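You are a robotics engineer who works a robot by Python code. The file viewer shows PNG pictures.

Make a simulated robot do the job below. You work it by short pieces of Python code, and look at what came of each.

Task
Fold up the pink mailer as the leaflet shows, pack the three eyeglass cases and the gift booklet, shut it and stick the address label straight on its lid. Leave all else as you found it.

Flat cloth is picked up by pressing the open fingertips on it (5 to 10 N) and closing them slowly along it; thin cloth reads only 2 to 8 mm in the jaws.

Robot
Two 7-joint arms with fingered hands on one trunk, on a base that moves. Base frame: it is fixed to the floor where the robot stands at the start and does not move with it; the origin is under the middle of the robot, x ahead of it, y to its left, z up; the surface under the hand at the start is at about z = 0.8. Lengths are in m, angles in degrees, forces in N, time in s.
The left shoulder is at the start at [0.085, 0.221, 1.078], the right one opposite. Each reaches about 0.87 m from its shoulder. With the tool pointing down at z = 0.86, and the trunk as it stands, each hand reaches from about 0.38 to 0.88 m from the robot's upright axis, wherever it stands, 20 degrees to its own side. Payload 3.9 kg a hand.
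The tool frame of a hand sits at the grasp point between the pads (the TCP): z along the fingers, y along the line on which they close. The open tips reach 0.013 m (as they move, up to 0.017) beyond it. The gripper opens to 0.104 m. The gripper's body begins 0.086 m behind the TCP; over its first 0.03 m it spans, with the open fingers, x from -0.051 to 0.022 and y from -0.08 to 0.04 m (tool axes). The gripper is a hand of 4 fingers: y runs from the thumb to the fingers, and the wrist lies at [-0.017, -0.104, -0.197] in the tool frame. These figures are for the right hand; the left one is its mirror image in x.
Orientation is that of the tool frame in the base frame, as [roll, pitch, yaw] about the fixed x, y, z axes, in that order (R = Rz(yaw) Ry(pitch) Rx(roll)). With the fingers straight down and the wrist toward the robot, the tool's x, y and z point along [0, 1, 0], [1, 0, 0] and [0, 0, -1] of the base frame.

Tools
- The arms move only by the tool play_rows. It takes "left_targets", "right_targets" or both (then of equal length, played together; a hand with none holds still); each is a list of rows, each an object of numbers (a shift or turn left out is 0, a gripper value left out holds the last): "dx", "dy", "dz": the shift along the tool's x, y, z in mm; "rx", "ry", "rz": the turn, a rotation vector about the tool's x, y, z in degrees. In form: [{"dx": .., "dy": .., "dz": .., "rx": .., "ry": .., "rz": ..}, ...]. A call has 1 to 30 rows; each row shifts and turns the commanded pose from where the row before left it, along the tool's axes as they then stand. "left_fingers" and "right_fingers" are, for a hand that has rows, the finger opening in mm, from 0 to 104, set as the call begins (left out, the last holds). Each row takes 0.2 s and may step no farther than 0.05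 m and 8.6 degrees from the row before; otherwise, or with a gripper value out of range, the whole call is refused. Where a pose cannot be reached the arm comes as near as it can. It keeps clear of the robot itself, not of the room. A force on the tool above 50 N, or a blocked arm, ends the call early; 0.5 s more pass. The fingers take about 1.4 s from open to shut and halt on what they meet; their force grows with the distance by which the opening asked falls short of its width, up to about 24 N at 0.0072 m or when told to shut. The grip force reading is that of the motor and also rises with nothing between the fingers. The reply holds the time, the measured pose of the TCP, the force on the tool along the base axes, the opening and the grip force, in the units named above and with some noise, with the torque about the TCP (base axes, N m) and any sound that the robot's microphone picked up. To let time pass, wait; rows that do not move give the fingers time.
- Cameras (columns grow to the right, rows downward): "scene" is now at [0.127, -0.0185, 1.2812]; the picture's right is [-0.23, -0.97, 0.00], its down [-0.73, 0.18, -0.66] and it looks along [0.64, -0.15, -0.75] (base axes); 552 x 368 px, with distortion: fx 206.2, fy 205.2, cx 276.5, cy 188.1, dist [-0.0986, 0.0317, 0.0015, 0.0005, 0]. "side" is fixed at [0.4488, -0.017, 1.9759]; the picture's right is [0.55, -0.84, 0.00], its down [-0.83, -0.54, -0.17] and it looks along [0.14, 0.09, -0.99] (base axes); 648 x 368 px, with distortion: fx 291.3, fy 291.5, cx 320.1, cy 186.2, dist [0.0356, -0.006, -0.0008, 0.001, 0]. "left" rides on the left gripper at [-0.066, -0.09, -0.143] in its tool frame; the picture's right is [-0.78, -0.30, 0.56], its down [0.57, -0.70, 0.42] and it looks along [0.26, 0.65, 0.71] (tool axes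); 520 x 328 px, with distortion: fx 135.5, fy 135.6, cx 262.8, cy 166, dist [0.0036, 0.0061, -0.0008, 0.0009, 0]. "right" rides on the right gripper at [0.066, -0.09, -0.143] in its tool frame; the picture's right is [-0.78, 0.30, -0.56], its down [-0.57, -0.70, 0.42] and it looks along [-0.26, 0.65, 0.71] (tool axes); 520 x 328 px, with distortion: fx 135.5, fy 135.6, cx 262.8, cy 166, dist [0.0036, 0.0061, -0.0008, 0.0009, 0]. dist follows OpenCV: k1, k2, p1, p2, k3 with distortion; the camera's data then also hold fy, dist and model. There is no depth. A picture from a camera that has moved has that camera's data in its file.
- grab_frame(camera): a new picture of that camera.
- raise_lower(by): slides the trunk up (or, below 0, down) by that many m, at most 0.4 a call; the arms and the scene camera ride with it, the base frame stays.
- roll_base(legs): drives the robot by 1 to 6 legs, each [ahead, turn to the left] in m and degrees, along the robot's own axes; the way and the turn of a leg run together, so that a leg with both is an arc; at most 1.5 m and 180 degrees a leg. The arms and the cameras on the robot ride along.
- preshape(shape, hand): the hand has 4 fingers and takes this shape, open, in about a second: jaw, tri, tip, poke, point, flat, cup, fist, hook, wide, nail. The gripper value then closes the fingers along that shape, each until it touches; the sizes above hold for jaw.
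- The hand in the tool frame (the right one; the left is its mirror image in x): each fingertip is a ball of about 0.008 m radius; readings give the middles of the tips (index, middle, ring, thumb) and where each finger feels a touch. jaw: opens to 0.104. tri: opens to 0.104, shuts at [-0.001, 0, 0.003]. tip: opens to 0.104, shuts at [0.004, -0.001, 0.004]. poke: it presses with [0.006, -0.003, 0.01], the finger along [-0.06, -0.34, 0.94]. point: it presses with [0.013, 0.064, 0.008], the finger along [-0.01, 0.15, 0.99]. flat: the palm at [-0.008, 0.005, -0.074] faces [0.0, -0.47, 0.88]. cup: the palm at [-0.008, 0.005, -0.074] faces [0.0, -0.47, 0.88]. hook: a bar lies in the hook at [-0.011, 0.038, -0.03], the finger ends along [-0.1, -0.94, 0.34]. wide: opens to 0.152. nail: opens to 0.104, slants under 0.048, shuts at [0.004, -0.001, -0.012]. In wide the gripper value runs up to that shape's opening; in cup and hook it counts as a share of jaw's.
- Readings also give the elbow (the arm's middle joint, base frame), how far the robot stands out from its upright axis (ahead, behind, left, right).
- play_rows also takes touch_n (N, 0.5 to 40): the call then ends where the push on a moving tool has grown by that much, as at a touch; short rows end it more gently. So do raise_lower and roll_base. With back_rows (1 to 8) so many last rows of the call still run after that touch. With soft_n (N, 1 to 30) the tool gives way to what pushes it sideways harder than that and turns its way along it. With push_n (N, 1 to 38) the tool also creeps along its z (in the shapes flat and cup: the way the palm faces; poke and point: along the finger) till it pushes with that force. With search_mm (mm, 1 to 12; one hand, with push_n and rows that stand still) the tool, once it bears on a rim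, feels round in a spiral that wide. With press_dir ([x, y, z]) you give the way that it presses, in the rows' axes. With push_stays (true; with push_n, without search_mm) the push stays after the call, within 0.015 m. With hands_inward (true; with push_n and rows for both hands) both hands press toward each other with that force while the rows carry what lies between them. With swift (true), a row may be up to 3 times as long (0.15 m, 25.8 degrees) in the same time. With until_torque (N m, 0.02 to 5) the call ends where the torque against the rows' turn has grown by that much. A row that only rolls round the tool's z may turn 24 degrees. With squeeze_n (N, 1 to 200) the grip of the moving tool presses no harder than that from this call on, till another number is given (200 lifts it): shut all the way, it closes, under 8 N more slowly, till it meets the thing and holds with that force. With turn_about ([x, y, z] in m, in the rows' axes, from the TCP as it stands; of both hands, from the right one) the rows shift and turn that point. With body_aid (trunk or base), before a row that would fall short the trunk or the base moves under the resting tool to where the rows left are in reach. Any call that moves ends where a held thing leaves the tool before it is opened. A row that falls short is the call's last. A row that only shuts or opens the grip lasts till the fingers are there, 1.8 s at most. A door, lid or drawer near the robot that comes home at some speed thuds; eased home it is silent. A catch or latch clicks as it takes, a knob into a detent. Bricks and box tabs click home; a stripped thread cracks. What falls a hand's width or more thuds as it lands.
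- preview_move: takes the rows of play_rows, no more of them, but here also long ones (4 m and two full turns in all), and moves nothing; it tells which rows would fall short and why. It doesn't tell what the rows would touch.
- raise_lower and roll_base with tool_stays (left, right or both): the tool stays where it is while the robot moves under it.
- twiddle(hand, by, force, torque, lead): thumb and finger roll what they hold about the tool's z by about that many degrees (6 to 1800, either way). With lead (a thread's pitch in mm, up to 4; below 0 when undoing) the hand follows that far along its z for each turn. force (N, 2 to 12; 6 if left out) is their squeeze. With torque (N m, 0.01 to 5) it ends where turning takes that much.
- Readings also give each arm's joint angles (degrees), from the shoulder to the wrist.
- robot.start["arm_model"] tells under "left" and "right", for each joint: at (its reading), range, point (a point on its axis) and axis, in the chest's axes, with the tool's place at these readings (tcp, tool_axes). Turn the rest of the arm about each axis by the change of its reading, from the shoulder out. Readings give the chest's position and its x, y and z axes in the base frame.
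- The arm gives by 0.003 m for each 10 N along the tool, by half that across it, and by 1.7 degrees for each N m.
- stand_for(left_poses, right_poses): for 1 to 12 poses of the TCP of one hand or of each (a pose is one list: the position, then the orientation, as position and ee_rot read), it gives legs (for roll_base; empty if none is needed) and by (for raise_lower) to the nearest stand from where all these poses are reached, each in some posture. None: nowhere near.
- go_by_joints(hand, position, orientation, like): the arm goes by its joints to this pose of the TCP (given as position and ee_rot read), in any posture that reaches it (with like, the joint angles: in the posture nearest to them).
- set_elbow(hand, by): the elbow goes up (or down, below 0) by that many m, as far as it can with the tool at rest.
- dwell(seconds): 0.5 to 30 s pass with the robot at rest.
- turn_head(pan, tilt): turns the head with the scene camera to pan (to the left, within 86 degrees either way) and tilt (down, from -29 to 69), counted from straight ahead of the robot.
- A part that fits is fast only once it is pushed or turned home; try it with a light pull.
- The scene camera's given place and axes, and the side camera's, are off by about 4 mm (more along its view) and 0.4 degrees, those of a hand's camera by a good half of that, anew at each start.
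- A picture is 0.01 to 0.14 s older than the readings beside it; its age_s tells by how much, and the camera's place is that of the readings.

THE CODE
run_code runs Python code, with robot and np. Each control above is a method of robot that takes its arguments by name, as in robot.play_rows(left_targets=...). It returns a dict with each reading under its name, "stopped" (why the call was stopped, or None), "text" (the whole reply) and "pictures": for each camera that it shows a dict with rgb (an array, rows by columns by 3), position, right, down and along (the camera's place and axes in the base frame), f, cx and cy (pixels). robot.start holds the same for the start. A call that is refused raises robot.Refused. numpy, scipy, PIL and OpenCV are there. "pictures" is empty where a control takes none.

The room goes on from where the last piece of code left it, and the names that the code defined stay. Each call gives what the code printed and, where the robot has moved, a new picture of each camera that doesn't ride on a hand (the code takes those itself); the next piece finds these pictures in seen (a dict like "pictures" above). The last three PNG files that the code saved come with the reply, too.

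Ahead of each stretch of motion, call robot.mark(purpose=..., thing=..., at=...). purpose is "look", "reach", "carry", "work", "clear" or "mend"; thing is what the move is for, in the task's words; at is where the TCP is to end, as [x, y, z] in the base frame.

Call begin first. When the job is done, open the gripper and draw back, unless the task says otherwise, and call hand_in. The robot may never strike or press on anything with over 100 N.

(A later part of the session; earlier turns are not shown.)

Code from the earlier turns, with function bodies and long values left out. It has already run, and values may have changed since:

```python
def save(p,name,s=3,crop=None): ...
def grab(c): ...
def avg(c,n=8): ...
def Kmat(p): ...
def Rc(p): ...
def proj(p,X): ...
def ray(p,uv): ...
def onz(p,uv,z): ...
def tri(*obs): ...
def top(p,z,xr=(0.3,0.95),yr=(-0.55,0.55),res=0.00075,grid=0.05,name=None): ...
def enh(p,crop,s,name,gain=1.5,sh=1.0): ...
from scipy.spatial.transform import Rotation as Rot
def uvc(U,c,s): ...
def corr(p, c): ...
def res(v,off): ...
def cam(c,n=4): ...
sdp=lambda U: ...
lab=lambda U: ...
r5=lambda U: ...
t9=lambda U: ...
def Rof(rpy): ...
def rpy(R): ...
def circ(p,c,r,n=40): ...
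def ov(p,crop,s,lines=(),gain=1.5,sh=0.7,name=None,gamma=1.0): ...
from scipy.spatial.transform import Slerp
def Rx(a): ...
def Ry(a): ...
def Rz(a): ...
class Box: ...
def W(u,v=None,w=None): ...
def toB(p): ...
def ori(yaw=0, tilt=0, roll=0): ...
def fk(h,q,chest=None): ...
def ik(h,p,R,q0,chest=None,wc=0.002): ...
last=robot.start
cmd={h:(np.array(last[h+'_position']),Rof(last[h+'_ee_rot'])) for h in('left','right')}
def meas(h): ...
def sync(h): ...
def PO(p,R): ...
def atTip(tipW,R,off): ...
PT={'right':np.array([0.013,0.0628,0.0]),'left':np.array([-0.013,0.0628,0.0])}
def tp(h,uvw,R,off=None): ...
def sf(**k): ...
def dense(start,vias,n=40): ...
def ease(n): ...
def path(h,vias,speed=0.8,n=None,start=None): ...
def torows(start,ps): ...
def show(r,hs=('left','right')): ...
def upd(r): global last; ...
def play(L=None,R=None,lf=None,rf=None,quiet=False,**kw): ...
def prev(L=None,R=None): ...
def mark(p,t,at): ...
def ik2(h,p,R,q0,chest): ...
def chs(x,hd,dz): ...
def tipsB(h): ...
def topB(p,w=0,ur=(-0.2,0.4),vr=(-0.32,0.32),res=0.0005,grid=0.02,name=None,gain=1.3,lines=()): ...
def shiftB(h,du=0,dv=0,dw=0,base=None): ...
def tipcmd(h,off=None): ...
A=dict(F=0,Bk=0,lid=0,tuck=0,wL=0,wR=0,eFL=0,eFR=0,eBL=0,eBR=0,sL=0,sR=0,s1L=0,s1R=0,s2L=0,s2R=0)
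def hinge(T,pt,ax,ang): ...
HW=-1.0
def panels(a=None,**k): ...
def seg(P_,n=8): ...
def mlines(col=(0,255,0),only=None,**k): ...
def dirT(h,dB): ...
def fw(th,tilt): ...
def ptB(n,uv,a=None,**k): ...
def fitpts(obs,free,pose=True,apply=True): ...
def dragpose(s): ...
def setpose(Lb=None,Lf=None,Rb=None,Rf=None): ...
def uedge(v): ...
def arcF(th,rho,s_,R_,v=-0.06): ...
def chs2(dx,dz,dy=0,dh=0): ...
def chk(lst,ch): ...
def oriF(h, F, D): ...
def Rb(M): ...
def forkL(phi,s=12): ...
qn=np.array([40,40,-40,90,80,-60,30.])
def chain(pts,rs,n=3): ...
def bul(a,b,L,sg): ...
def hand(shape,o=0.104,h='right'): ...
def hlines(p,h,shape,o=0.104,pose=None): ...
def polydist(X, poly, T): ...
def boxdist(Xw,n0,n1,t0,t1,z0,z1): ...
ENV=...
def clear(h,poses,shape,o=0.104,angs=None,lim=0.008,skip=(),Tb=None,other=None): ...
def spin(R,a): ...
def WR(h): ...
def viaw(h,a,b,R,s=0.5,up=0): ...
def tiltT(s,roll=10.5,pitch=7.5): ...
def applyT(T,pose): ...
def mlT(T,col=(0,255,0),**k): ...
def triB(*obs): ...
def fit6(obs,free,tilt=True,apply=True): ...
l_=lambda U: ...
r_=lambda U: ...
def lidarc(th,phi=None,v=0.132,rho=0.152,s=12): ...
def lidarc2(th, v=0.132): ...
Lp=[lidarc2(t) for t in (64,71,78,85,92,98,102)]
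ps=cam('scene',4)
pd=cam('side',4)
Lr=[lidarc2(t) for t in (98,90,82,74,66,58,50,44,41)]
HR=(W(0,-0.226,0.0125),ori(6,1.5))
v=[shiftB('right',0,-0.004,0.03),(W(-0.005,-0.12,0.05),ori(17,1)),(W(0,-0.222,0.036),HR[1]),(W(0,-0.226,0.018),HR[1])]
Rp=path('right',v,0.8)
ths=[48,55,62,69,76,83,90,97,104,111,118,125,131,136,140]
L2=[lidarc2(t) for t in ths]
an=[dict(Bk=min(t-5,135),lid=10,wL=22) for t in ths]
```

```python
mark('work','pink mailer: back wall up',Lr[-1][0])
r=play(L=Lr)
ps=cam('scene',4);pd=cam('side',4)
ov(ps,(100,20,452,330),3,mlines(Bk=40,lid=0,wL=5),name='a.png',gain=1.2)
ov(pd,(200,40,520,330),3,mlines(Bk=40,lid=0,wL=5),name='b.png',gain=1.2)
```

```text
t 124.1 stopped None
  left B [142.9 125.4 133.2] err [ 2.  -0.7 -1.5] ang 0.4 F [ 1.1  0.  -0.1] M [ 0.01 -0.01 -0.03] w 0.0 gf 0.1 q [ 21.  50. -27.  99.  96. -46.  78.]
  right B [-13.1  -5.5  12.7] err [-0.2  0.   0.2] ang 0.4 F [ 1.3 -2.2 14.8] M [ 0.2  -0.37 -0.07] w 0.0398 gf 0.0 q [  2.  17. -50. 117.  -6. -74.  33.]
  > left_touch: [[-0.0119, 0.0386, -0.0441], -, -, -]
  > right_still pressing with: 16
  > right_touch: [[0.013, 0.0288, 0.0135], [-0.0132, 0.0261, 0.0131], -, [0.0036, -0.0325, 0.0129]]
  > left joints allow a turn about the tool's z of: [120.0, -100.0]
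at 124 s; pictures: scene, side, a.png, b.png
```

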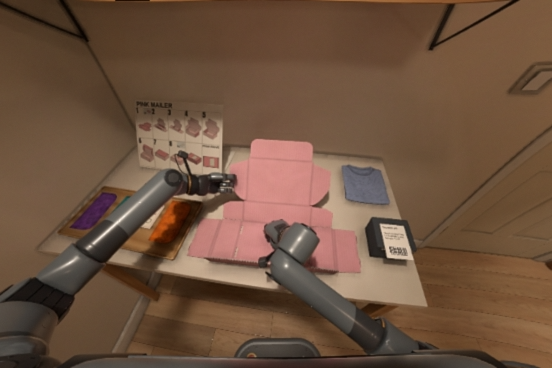

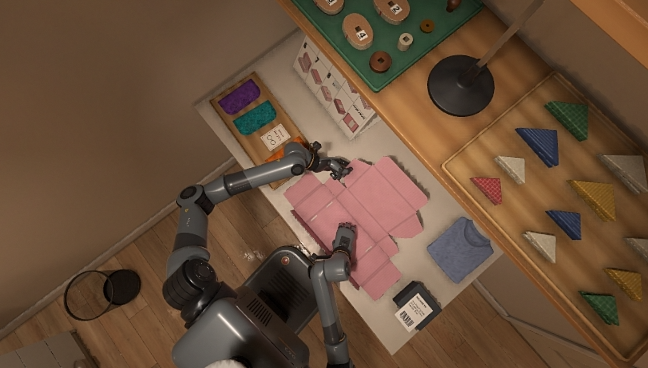

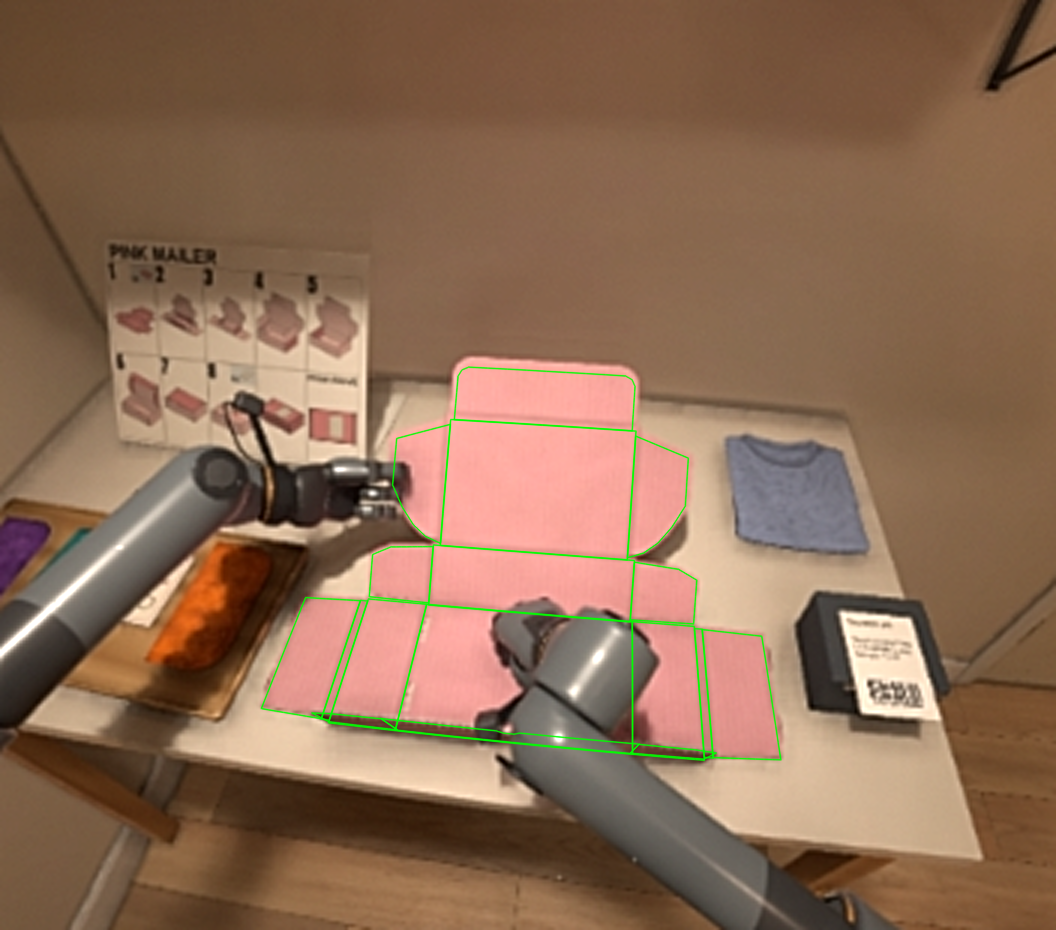

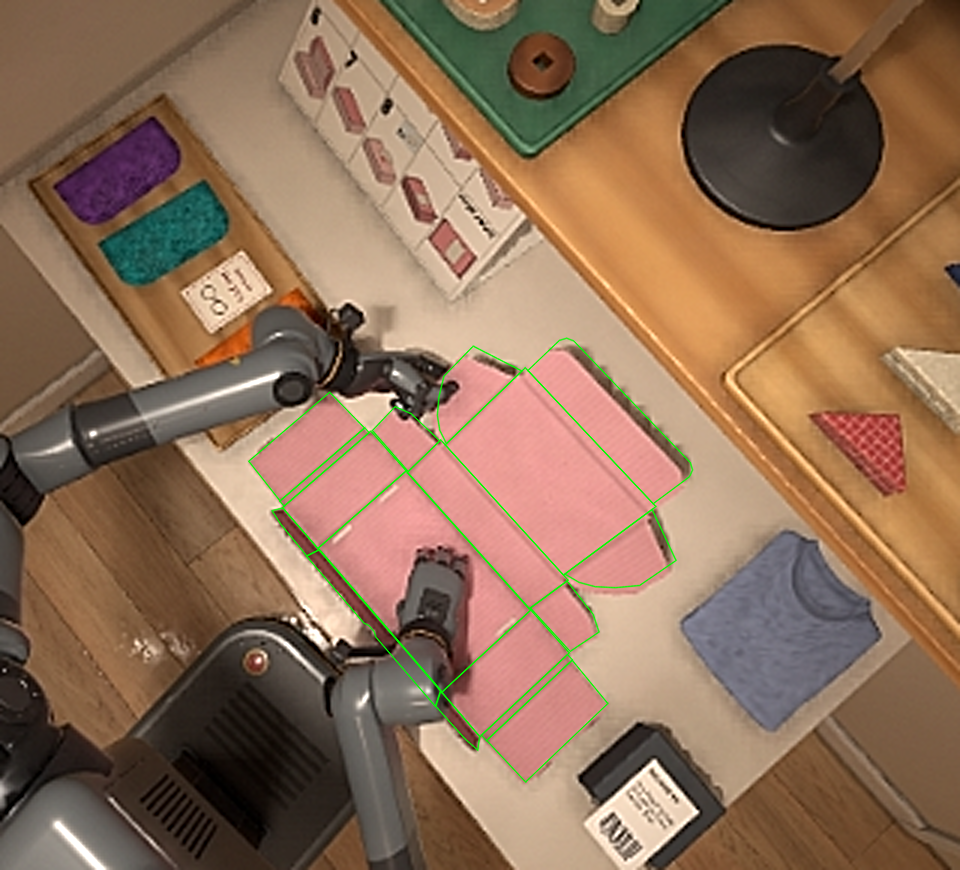

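```python
A.update(Bk=39,lid=3,wL=8)
HR=(W(0,-0.231,0.0125),ori(6,1.0))
mark('reach','pink mailer: hold the right side flap down',HR[0])
play(R=[shiftB('right',0,0,0.008),shiftB('right',0,-0.002,0.026)],quiet=True); sync('right'); print(toB(cmd['right'][0]))
v=[(W(-0.005,-0.12,0.045),ori(16,1)),(W(0,-0.226,0.034),HR[1]),(W(0,-0.231,0.016),HR[1])]
play(R=path('right',v,0.85),rf=100)
ps=cam('scene',4);pd=cam('side',4)
ov(ps,(100,20,452,330),3,mlines(),name='a.png',gain=1.2)
topB(pd,0,(-0.18,0.2),(-0.32,0.32),0.0005,name='b.png');
```

```text
[-0.015  -0.0081  0.0299]
t 127.0 stopped None
  left B [143.4 125.9 131.5] err [ 2.5 -0.3 -3.2] ang 0.3 F [ 0.3  0.6 -0.4] M [-0.04  0.01 -0.02] w 0.0 gf 0.0 q [ 21.  50. -27.  99.  96. -46.  78.]
  right B [   1.6 -231.4   17.2] err [ 1.6 -0.4  1.2] ang 0.5 F [ 0.4 -0.8 -0.6] M [-0.02 -0.01  0.  ] w 0.0955 gf 0.1 q [-20.  31. -24. 132.  -2. -68.  35.]
  > left_touch: [[-0.013, 0.0397, -0.0438], -, -, -]
  > right joints allow a turn about the tool's z of: [80.0, -250.0]
at 127 s; pictures: scene, side, a.png, b.png
```

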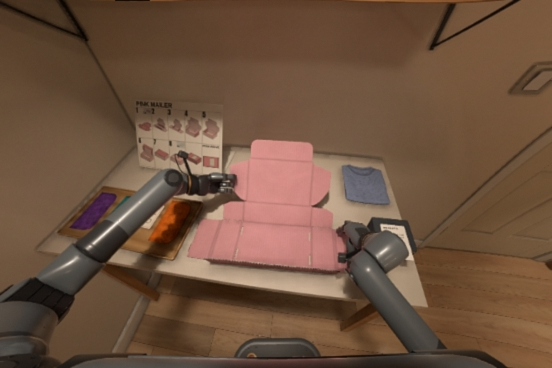

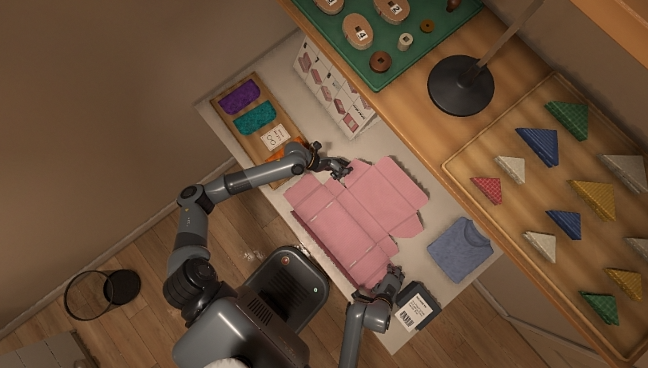

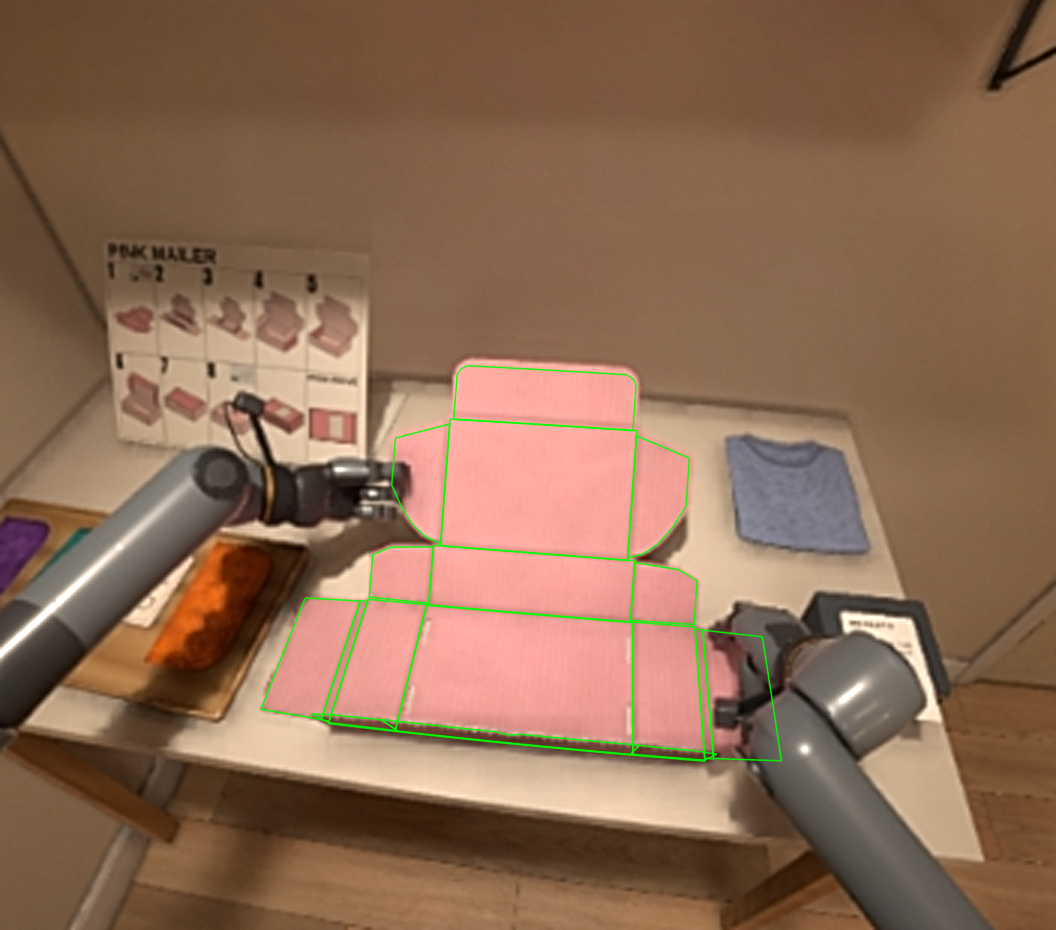

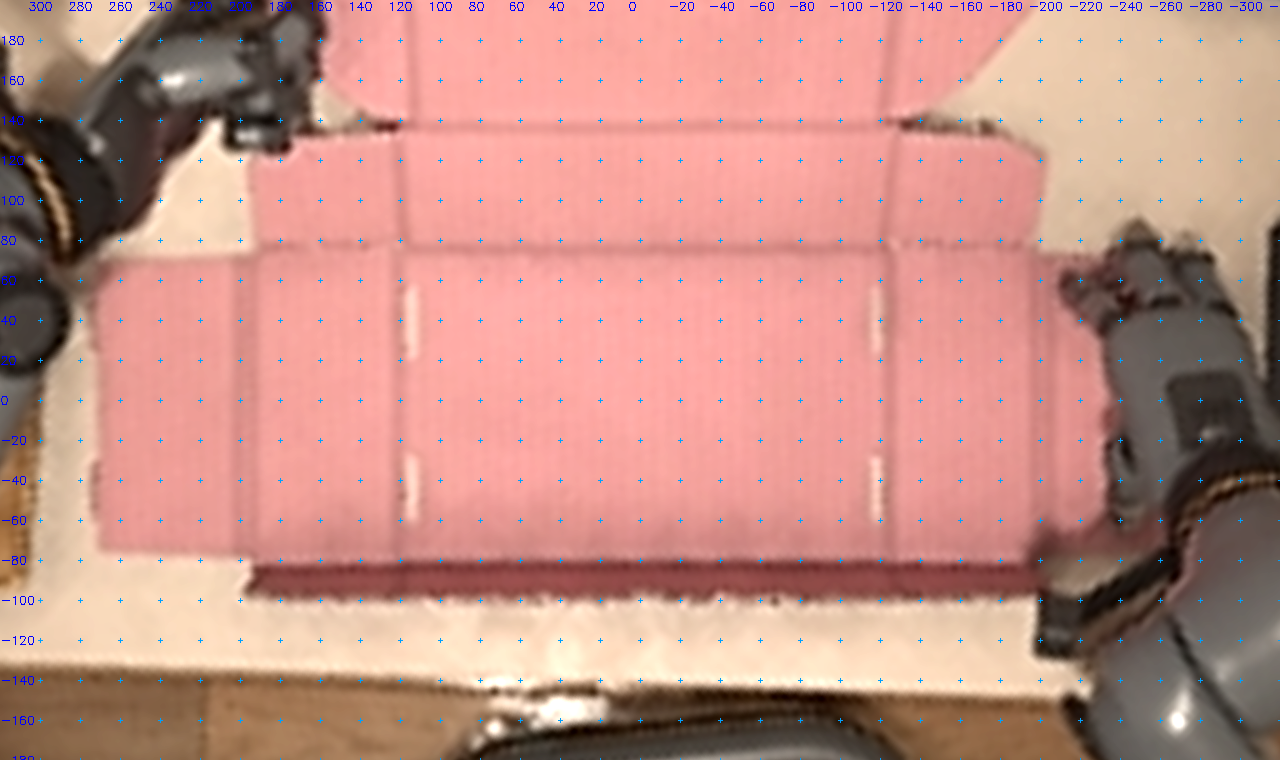

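```python
setpose((40,114),(-44,114),(40,-118.5),(-44,-118.3))
mark('work','pink mailer: hold the right side flap down',HR[0])
r=play(R=[shiftB('right',0,0,-0.002)]*3,push_n=22,push_stays=True); sync('right')
ths=[46,53,61,69,77,85,93,101,109,116,122]
L2=[lidarc2(t) for t in ths]
if not r['stopped']:
    mark('work','pink mailer: back wall up',L2[-1][0])
    r=play(L=L2)
ps=cam('scene',4);pd=cam('side',4)
ov(ps,(100,20,452,330),3,mlines(Bk=117,lid=9,wL=20),name='a.png',gain=1.2)
ov(pd,(200,40,520,330),3,mlines(Bk=117,lid=9,wL=20),name='b.png',gain=1.2);
```

```text
shift [-2.  -2.2] -0.0078634584134697 now [ 0.5088 -0.0808  0.803 ] -15.69612125467221 n 0.509448181301533 t 0.07627091283567937
t 127.8 stopped None
  left B [143.4 126.6 133.1] err [ 0.5 -1.8 -1.6] ang 0.3 F [-0.2  0.2 -0.3] M [-0.01  0.02  0.  ] w 0.0961 gf 0.1 q [ 21.  50. -27.  99.  96. -46.  78.]
  right B [   4.6 -229.9    9.3] err [ 2.6 -1.1 -4.7] ang 1.1 F [-1.2 -1.2 17.2] M [-0.08 -0.22 -0.09] w 0.0948 gf 0.1 q [-20.  30. -25. 130.  -3. -65.  35.]
  > left_mean force: [-0.05, -0.05, -0.26]
  > left_touch: [[-0.0133, 0.0402, -0.0428], -, -, -]
  > right_mean force: [-0.95, -0.16, 10.21]
  > right_still pressing with: 22
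  > right_touch: [-, [-0.0092, 0.0603, 0.0119], -, [-0.0004, -0.0593, 0.0076]]
  > right joints allow a turn about the tool's z of: [80.0, -250.0]
t 130.5 stopped None
  left B [-56.4 132.   94.1] err [ 0.8 -0.7 -2. ] ang 0.4 F [1.3 1.9 0.3] M [-0.05  0.02  0.08] w 0.0002 gf 0.0 q [-24.  26.   3. 115. 119. -54. -22.]
  right B [   4.7 -229.5    9.4] err [0.1 0.3 0.1] ang 0.3 F [-4.1 -3.6 22.8] M [-0.13 -0.32 -0.06] w 0.0979 gf 0.1 q [-20.  30. -25. 130.  -4. -65.  35.]
  > left_touch: [[-0.0118, 0.0561, 0.0019], -, -, -]
  > right_still pressing with: 22
  > right_touch: [-, [-0.0084, 0.0605, 0.0124], -, [0.0003, -0.059, 0.0082]]
  > left joints allow a turn about the tool's z of: [160.0, -210.0]
at 130 s; pictures: scene, side, a.png, b.png
```

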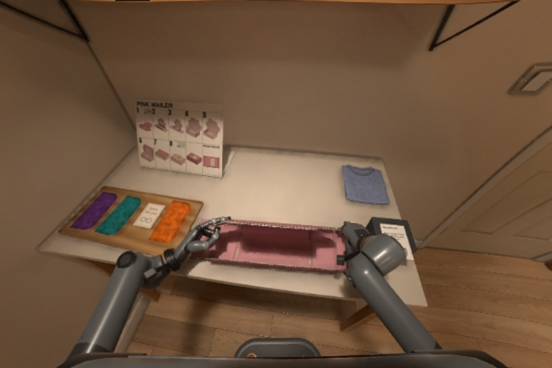

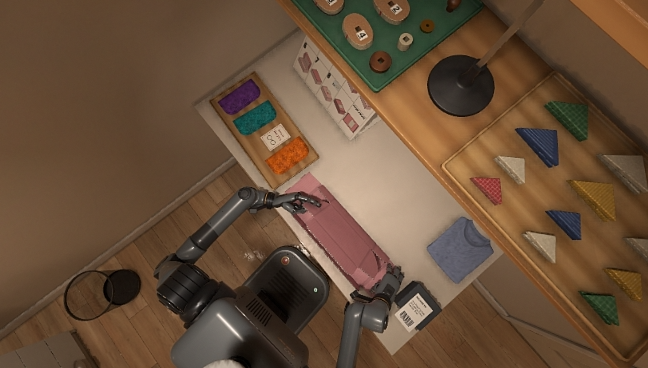

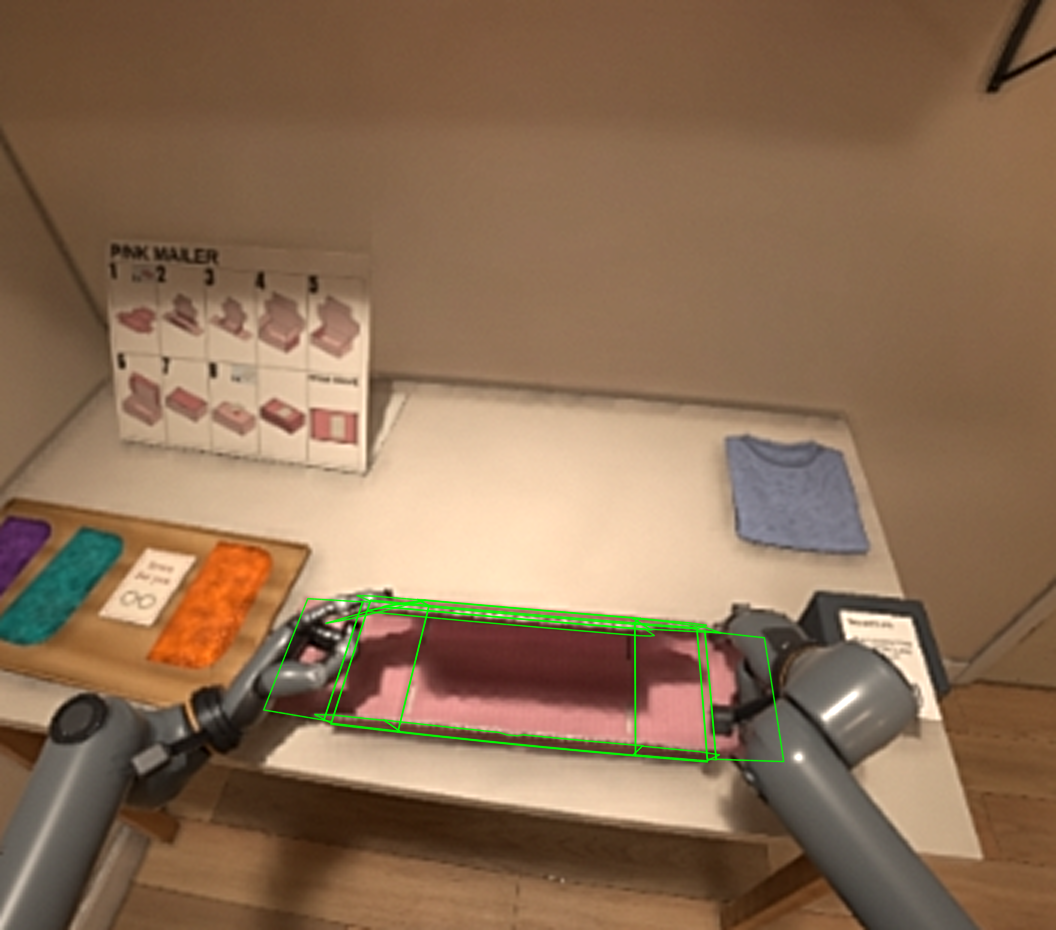

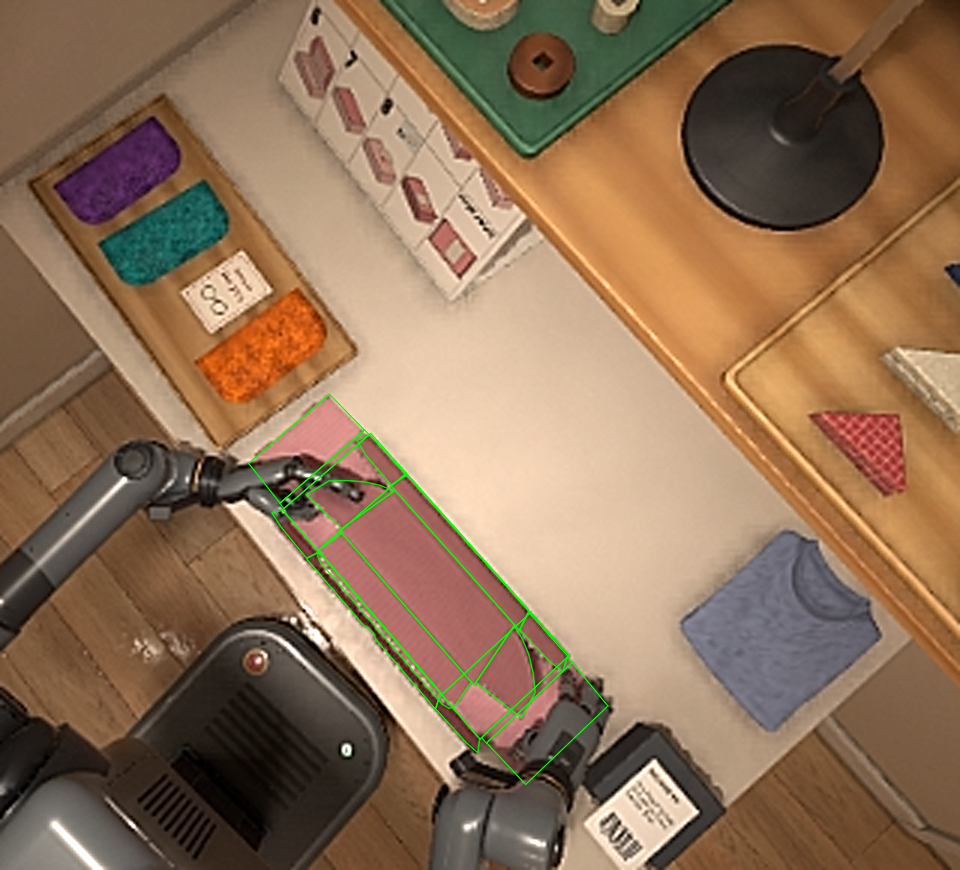

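```python
A.update(Bk=117,lid=9,wL=20)
def la3(th,rho,phi,sl,v=0.132,s=14):
    a=np.radians(th); return tp('left',(0.079+rho*np.cos(a),v,-0.001+rho*np.sin(a)),Rb(Rx(sl))@forkL(phi,s))
for rho,phi,sl,s in[(0.152,115,19,14),(0.152,110,28,14),(0.16,112,28,14),(0.152,118,32,14),(0.152,122,35,18),(0.16,120,32,20),(0.145,120,38,20)]:
    P_=la3(141,rho,phi,sl,s=s);print(rho,phi,sl,s)
    clear('left',[P_],'point',angs=dict(Bk=135,lid=9,wL=20),lim=0.006)
    chk([('x','left',P_)],chs2(0,0))
print(last['left_fingertips'])
```

```text
0.152 115 19 14
    left ('index', 'wL') [(0, -5)]
    left ('middle', 'eFL') [(0, -7)]
    left ('ring', 'eFL') [(0, -4)]
    left ('thumb', 'wL') [(0, -2)]
    left ('thumb', 'eFL') [(0, 4)]
   x left [-27.  29.   2. 112. 124. -58. -39.] 0.0 el [-0.04  0.36 -0.23] wr [ 0.29  0.36 -0.36]
0.152 110 28 14
    left ('index', 'wL') [(0, -5)]
    left ('middle', 'wL') [(0, 4)]
    left ('middle', 'eFL') [(0, -2)]
    left ('ring', 'eFL') [(0, -6)]
    left ('thumb', 'wL') [(0, -6)]
   x left [-31.  30.   3. 122. 109. -53. -27.] 0.0 el [-0.06  0.36 -0.22] wr [ 0.28  0.36 -0.31]
0.16 112 28 14
    left ('index', 'wL') [(0, -4)]
    left ('middle', 'wL') [(0, 3)]
    left ('middle', 'eFL') [(0, 1)]
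    left ('ring', 'eFL') [(0, -6)]
    left ('thumb', 'wL') [(0, -6)]
   x left [-32.  30.   4. 122. 111. -54. -30.] 0.0 el [-0.06  0.36 -0.22] wr [ 0.28  0.36 -0.31]
0.152 118 32 14
    left ('index', 'wL') [(0, -5)]
    left ('middle', 'wL') [(0, 2)]
    left ('middle', 'eFL') [(0, 1)]
    left ('ring', 'eFL') [(0, 6)]
    left ('thumb', 'wL') [(0, -5)]
   x left [-28.  29.   4. 119. 111. -57. -36.] 0.0 el [-0.05  0.36 -0.23] wr [ 0.29  0.37 -0.32]
0.152 122 35 18
    left ('index', 'wL') [(0, -5)]
    left ('middle', 'wL') [(0, 2)]
    left ('middle', 'eFL') [(0, 1)]
    left ('thumb', 'wL') [(0, -3)]
    left ('thumb', 'eFL') [(0, 3)]
   x left [-28.  29.   4. 117. 115. -56. -44.] 0.0 el [-0.05  0.36 -0.23] wr [ 0.29  0.37 -0.33]
0.16 120 32 20
    left ('index', 'wL') [(0, -4)]
    left ('middle', 'wL') [(0, 4)]
    left ('middle', 'eFL') [(0, -5)]
    left ('ring', 'eFL') [(0, -3)]
    left ('thumb', 'wL') [(0, -1)]
   x left [-31.  29.   3. 118. 119. -54. -45.] 0.0 el [-0.06  0.36 -0.22] wr [ 0.28  0.36 -0.33]
0.145 120 38 20
    left ('index', 'wL') [(0, -5)]
    left ('middle', 'wL') [(0, 2)]
    left ('middle', 'eFL') [(0, 2)]
    left ('thumb', 'wL') [(0, -2)]
    left ('thumb', 'eFL') [(0, 0)]
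   x left [-29.  29.   3. 119. 112. -52. -43.] 0.0 el [-0.05  0.36 -0.23] wr [ 0.29  0.36 -0.32]
[[-0.0136, 0.0633, -0.0004], [0.0107, -0.0074, -0.0562], [0.0299, -0.0105, -0.0609], [-0.018, 0.0308, -0.028]]
at 130 s; pictures: none, as the robot has not moved
```

```python
L3=[la3(127,0.152,110.5,18),la3(132,0.151,113.5,24),la3(136,0.15,116.5,29),la3(139.5,0.15,118.5,32.5,s=15),la3(141,0.15,119,33.5,s=15)]
mark('work','pink mailer: back wall up',L3[-1][0])
r=play(L=L3)
ps=cam('scene',4);pd=cam('side',4)
ov(ps,(100,100,452,330),3,mlines(Bk=135,lid=9,wL=20),name='a.png',gain=1.2)
ov(pd,(250,140,450,330),5,mlines(Bk=135,lid=9,wL=20),name='b.png',gain=1.2);
```

```text
t 132.0 stopped None
  left B [-85.  148.2  54.2] err [ 0.8 -1.  -0.6] ang 0.1 F [ 2.4 -1.2  1.2] M [-0.05 -0.09  0.  ] w 0.0002 gf 0.2 q [-28.  29.   4. 118. 111. -57. -38.]
  right B [   4.4 -229.7    9.6] err [-0.2  0.1  0.3] ang 0.5 F [-4.4 -2.6 23.6] M [-0.1  -0.32  0.05] w 0.0997 gf 0.0 q [-20.  30. -25. 130.  -4. -65.  35.]
  > left_touch: [[-0.0121, 0.0613, 0.0012], -, -, [-0.02, 0.0365, -0.0297]]
  > right_still pressing with: 22
  > right_touch: [-, [-0.0082, 0.0606, 0.0129], -, [-0.0004, -0.0589, 0.0085]]
  > left joints allow a turn about the tool's z of: [160.0, -170.0]
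at 132 s; pictures: scene, side, a.png, b.png
```

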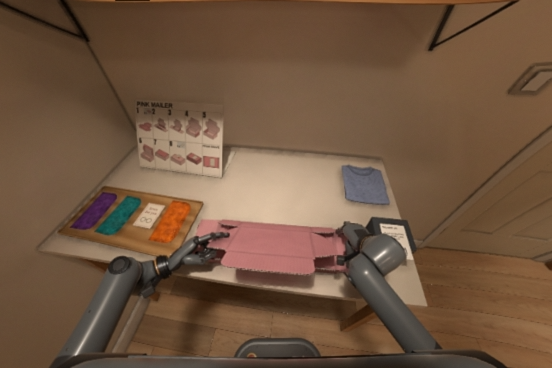

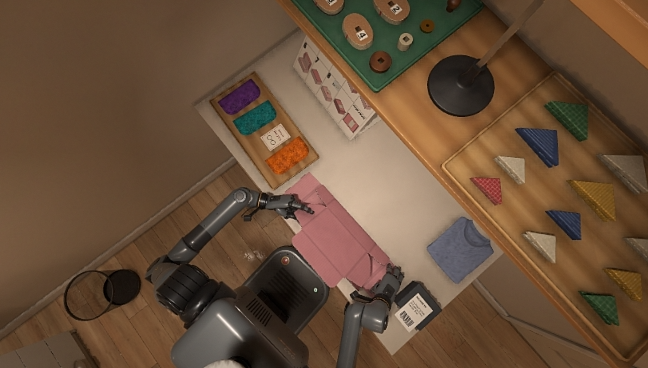

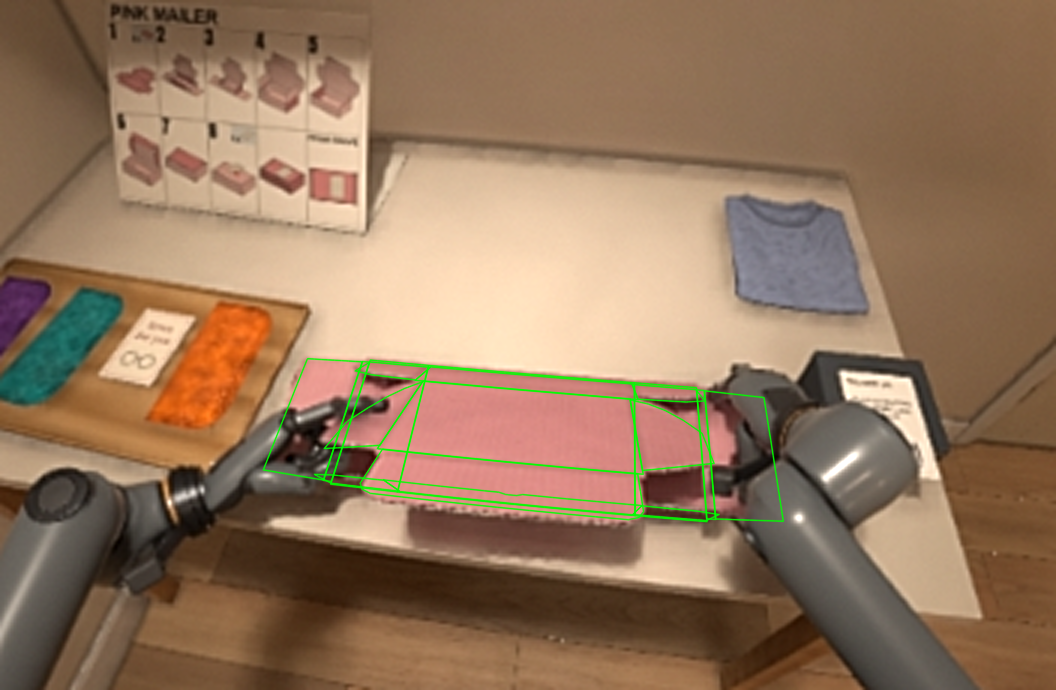

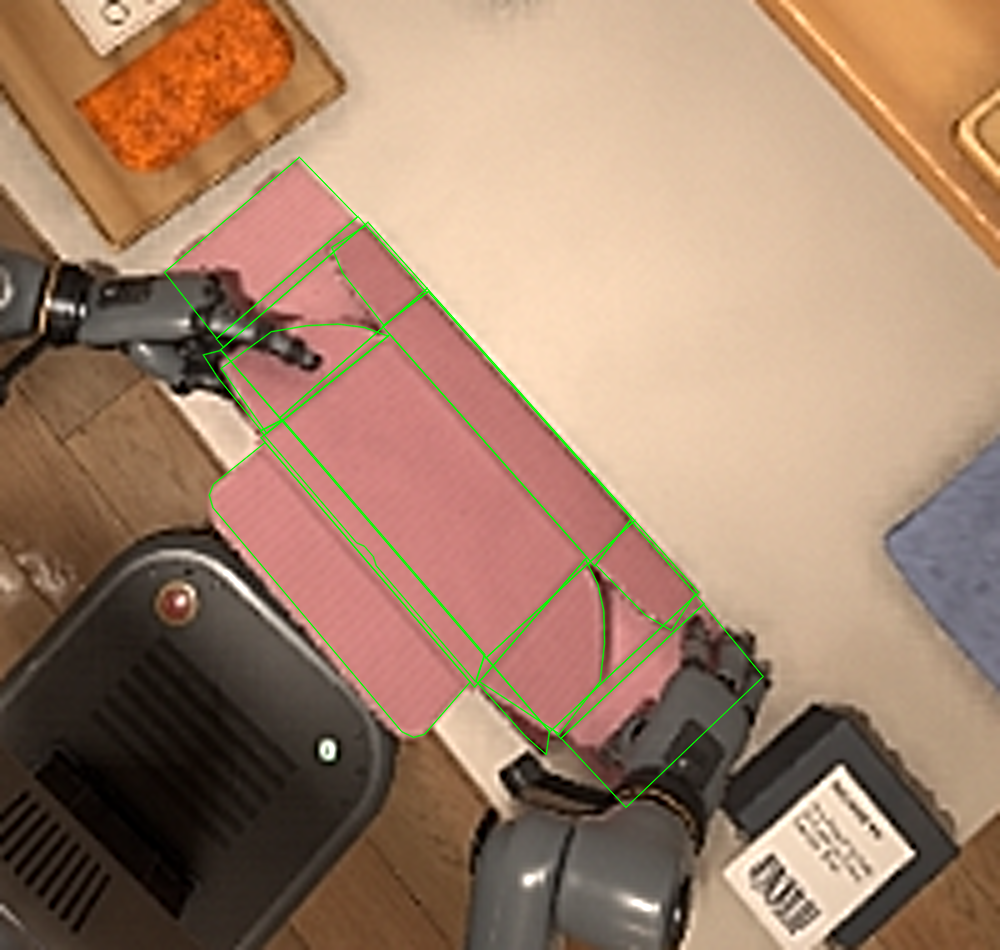

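```python
print(PT, HW, qn, ENV.keys())
def eartip(name,a,wall,L=0.048,w=0.033,off=0.0095):
    # tip centre (box frame) touching the outer face of an ear at ear angle a, wall angle 'wall', lever L, height w
    k={name:a,('F' if name[1]=='F' else 'Bk'):wall}
    su=-1 if name[1]=='F' else 1; sv=1 if name[2]=='L' else -1
    f=lambda h: ptB(name,(su*(79+h),sv*(120+L*1000),-1-off*1000),**k)
    p0,p1=f(0),f(50); h=(w-p0[2])/(p1[2]-p0[2])*50
    return f(h),h
for a,wl in[(0,72),(20,82),(45,80),(70,76),(90,72),(110,69),(135,66)]:
    print(a,np.round(eartip('eBL',a,wl)[0]*1000),round(eartip('eBL',a,wl)[1]),np.round(eartip('eFL',a,wl+4)[0]*1000))
ch=chs2(0,0)
for hd,ti,ro in[(-60,15,0),(-75,15,0),(-90,15,0),(-90,15,-20),(-105,15,0),(-75,25,-20),(-90,0,0),(-90,35,0)]:
    print(hd,ti,ro)
    chk([('eB0','left',tp('left',(0.1,0.168,0.033),ori(hd,ti,ro))),('eB135','left',tp('left',(0.05,0.093,0.033),ori(hd,ti,ro))),('eF0','left',tp('left',(-0.1,0.168,0.033),ori(hd,ti,ro)))],ch)
print({k:v['range'] for k,v in enumerate(robot.start['arm_model']['left']['joints'])} if 'joints' in robot.start['arm_model']['left'] else robot.start['arm_model']['left'])
```

```text
{'right': array([0.013 , 0.0628, 0.    ]), 'left': array([-0.013 ,  0.0628,  0.    ])} -1.0 [ 40.  40. -40.  90.  80. -60.  30.] dict_keys(['table', 'disp', 'label', 'tray', 'shirt', 'leaf', 'shelf'])
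0 [100. 168.  33.] 39 [-97. 168.  33.]
20 [ 76. 168.  33.] 33 [-74. 168.  33.]
45 [ 57. 161.  33.] 30 [-55. 161.  33.]
70 [ 44. 145.  33.] 25 [-42. 145.  33.]
90 [ 40. 130.  33.] 20 [-38. 130.  33.]
110 [ 40. 113.  33.] 18 [-39. 113.  33.]
135 [50. 93. 33.] 19 [-48.  93.  33.]
-60 15 0
   eB0 left [ 13.  47. -18.  96.  90. -59. -57.] 0.0 el [ 0.16  0.43 -0.19] wr [ 0.5   0.37 -0.23]
   eB135 left [  6.  51. -25. 113.  81. -49. -43.] 0.0 el [ 0.12  0.44 -0.19] wr [ 0.45  0.3  -0.23]
   eF0 left [-31.  50.   3. 129.  89. -57. -61.] 0.0 el [-0.04  0.44 -0.16] wr [ 0.3   0.39 -0.23]
-75 15 0
   eB0 left [ 25.  47. -23.  81. 101. -71. -73.] 0.0 el [ 0.21  0.41 -0.17] wr [ 0.56  0.38 -0.23]
   eB135 left [ 16.  49. -26. 101.  94. -62. -61.] 0.0 el [ 0.17  0.43 -0.18] wr [ 0.5   0.31 -0.23]
   eF0 left [-18.  60.  -4. 120. 103. -63. -72.] 0.0 el [ 0.03  0.47 -0.14] wr [ 0.36  0.4  -0.23]
-90 15 0
   eB0 left [ 40.  43. -33.  62. 108. -82. -89.] 0.0 el [ 0.27  0.38 -0.14] wr [ 0.61  0.37 -0.23]
   eB135 left [ 29.  47. -33.  87. 104. -73. -76.] 0.0 el [ 0.23  0.41 -0.17] wr [ 0.56  0.3  -0.23]
   eF0 left [ -3.  64. -15. 112. 111. -72. -82.] 0.0 el [ 0.09  0.48 -0.14] wr [ 0.42  0.39 -0.23]
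-90 15 -20
   eB0 left [  58.   26.  -25.   21.   92. -101.  -90.] 0.036 el [ 0.34  0.29 -0.11] wr [ 0.66  0.37 -0.25]
   eB135 left [ 41.  42. -42.  69. 113. -84. -69.] 0.0 el [ 0.28  0.38 -0.15] wr [ 0.61  0.3  -0.25]
   eF0 left [ 13.  65. -30. 100. 118. -80. -71.] 0.0 el [ 0.15  0.47 -0.13] wr [ 0.46  0.39 -0.25]
-105 15 0
   eB0 left [  58.   31.  -42.   29.  109.  -96. -110.] 0.002 el [ 0.34  0.3  -0.1 ] wr [ 0.67  0.35 -0.23]
   eB135 left [ 43.  43. -43.  72. 112. -83. -90.] 0.0 el [ 0.28  0.38 -0.14] wr [ 0.61  0.28 -0.23]
   eF0 left [ 14.  65. -30. 103. 116. -79. -92.] 0.0 el [ 0.15  0.48 -0.12] wr [ 0.47  0.37 -0.23]
-75 25 -20
   eB0 left [ 35.  38. -22.  55. 110. -86. -74.] 0.0 el [ 0.26  0.37 -0.17] wr [ 0.59  0.41 -0.29]
   eB135 left [ 20.  40. -22.  83. 107. -75. -62.] 0.0 el [ 0.19  0.39 -0.2 ] wr [ 0.53  0.34 -0.29]
   eF0 left [ -9.  54.  -8. 104. 116. -77. -68.] 0.0 el [ 0.06  0.45 -0.18] wr [ 0.39  0.43 -0.29]
-90 0 0
   eB0 left [ 45.  52. -46.  77. 103. -74. -76.] 0.0 el [ 0.27  0.41 -0.11] wr [ 0.61  0.33 -0.18]
   eB135 left [ 39.  55. -49.  97.  98. -66. -62.] 0.0 el [ 0.25  0.43 -0.11] wr [ 0.55  0.26 -0.18]
   eF0 left [  3.  76. -25. 123. 100. -63. -67.] 0.0 el [ 0.11  0.5  -0.08] wr [ 0.41  0.35 -0.18]
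-90 35 0
   eB0 left [  50.   25.   -2.   21.   91. -101. -112.] 0.045 el [ 0.32  0.31 -0.14] wr [ 0.61  0.41 -0.31]
   eB135 left [ 26.  34. -20.  68. 113. -84. -93.] 0.0 el [ 0.23  0.36 -0.2 ] wr [ 0.56  0.34 -0.31]
   eF0 left [ -2.  50. -10.  94. 121. -85. -96.] 0.0 el [ 0.09  0.44 -0.19] wr [ 0.42  0.43 -0.31]
{'at': [46.65, 48.21, -11.03, 126.75, 51.85, -115.13, 48.4], 'range': [[-66.0, 170.0], [-23.0, 147.0], [-147.0, 147.0], [2.0, 144.0], [-164.0, 164.0], [-115.0, 115.0], [-172.0, 172.0]], 'point': [[0.0698, 0.1536, 0.0001], [0.0847, 0.2212, 0.0062], [0.1388, 0.279, -0.0293], [0.2872, 0.4035, -0.0953], [0.3398, 0.3393, -0.0185], [0.4286, 0.2233, 0.1717], [0.4617, 0.2233, 0.1278]], 'axis': [[0.0001, -0.9553, -0.2955], [0.6864, -0.2149, 0.6948], [-0.6232, -0.6662, 0.4097], [0.2366, -0.6599, -0.7131], [-0.2243, 0.677, -0.7009], [-0.5972, -0.6639, -0.4501], [-0.6019, 0.0, 0.7986]], 'slides': [False, False, False, False, False, False, False], 'tcp': [0.533, 0.2065, -0.0249], 'tool_axes': [[0.0, 1.0, 0.0], [1.0, 0.0, 0.0001], [0.0001, 0.0, -1.0]]}
at 132 s; pictures: none, as the robot has not moved
```

```python
A.update(Bk=134,lid=9,wL=20)
ex=[(134,0.151,116,28,0.133),(125,0.151,113,24,0.137),(115,0.151,112,24,0.144),(105,0.151,113,25,0.152),(95,0.15,116,27,0.162),(86,0.149,120,30,0.176),(79,0.146,126,33,0.196)]
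Lx=[la3(t,r_,p_,s_,v=v_) for t,r_,p_,s_,v_ in ex]
an=[dict(Bk=max(e[0]-3,73),lid=min(8,max(0,(e[0]-75)/6)),wL=min(20,max(3,(e[0]-75)/3))) for e in ex]
clear('left',Lx,'point',angs=an,lim=0.004)
E0=tp('left',(0.116,0.170,0.036),ori(-76,15,-4))
print(np.degrees(Rot.from_matrix(Lx[-1][1].T@E0[1]).magnitude()))
Rm=Slerp([0,1],Rot.from_matrix([Lx[-1][1],E0[1]]))
v=[tp('left',(0.118,0.212,0.12),Rm(0.35).as_matrix()),tp('left',(0.124,0.198,0.075),Rm(0.75).as_matrix()),E0]
s0=cmd['left']
Lp=path('left',Lx+v,0.95);print(len(Lp))
La=path('left',v,0.95,start=Lx[-1])
clear('left',La,'point',angs=dict(Bk=73,lid=2,wL=3),lim=0.012)
clear('left',La,'point',angs=dict(Bk=65,lid=0,wL=0),lim=0.005)
EB=[(0,73),(10,80),(25,82),(45,80),(65,77),(85,73),(103,70),(120,68),(135,66)]
Le=[tp('left',eartip('eBL',a,wl)[0],ori(-76,15,-4*(1-a/135))) for a,wl in EB]
clear('left',Le,'point',angs=[dict(Bk=wl,lid=2,wL=3,eBL=a) for a,wl in EB],lim=0.008)
prev(L=Lp)
```

```text
left ('index', 'wL') [(0, 2), (1, 2), (2, 0), (3, -4), (4, -7), (5, -7)]
    left ('middle', 'wL') [(0, -1)]
    left ('thumb', 'wL') [(0, -8), (1, -2)]
60.06604354636149
14
    left ('index', 'eBL') [(7, 11), (8, 9)]
    left ('thumb', 'eBL') [(8, 5)]
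    left ('index', 'eBL') [(7, 3), (8, 1)]
    left ('thumb', 'eBL') [(8, 4)]
    left ('index', 'eBL') ((0, -8), '..', (0, -8), '..', (8, 1))
    left ('thumb', 'eBL') [(0, 5), (1, 3), (2, 7)]
every row is in reach
left fingertips at the last pose, as now bent (base frame): [[0.668, 0.048, 0.84], [0.697, 0.132, 0.872], [0.716, 0.135, 0.875], [0.664, 0.089, 0.855]]
at 132 s; pictures: scene, side
```

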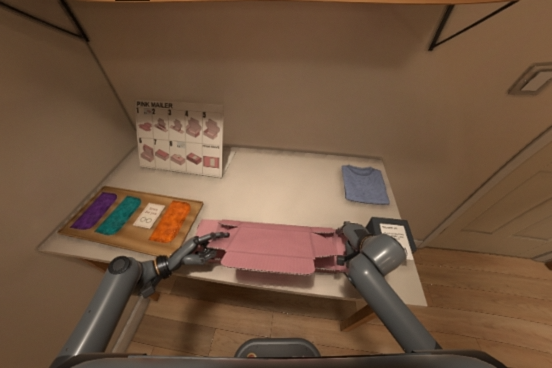

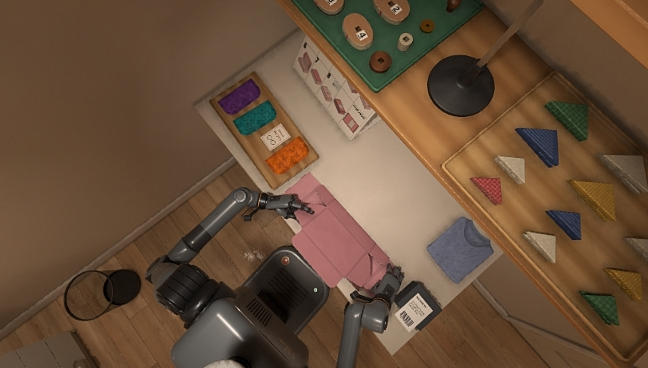

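```python
v=[tp('left',(0.118,0.212,0.122),Rm(0.35).as_matrix()),tp('left',(0.126,0.198,0.082),Rm(0.8).as_matrix())]
Lp=path('left',Lx+v,0.9)
mark('reach','pink mailer: left back ear',Lp[-1][0])
r=play(L=Lp)
ps=cam('scene',4);pd=cam('side',4)
ov(ps,(100,60,452,330),3,mlines(Bk=75,lid=2,wL=3),name='a.png',gain=1.2)
ov(pd,(250,110,470,330),4.5,mlines(Bk=75,lid=2,wL=3),name='b.png',gain=1.2);
```

```text
t 135.8 stopped None
  left B [114.8 254.2  54.9] err [ 0.8 -1.3 -1.3] ang 0.3 F [-0.2  0.2 -1. ] M [0.   0.   0.01] w 0.0961 gf 0.1 q [ 29.  38.  -8.  69.  98. -85. -68.]
  right B [   4.6 -229.6    9.4] err [0.  0.3 0.1] ang 0.3 F [-3.4 -2.5 22.4] M [-0.08 -0.25  0.07] w 0.0949 gf 0.1 q [-20.  30. -25. 130.  -4. -65.  35.]
  > right_still pressing with: 22
  > right_touch: [-, [-0.0081, 0.0609, 0.0115], -, [0.0013, -0.0633, 0.008]]
  > left joints allow a turn about the tool's z of: [40.0, -230.0]
at 136 s; pictures: scene, side, a.png, b.png
```

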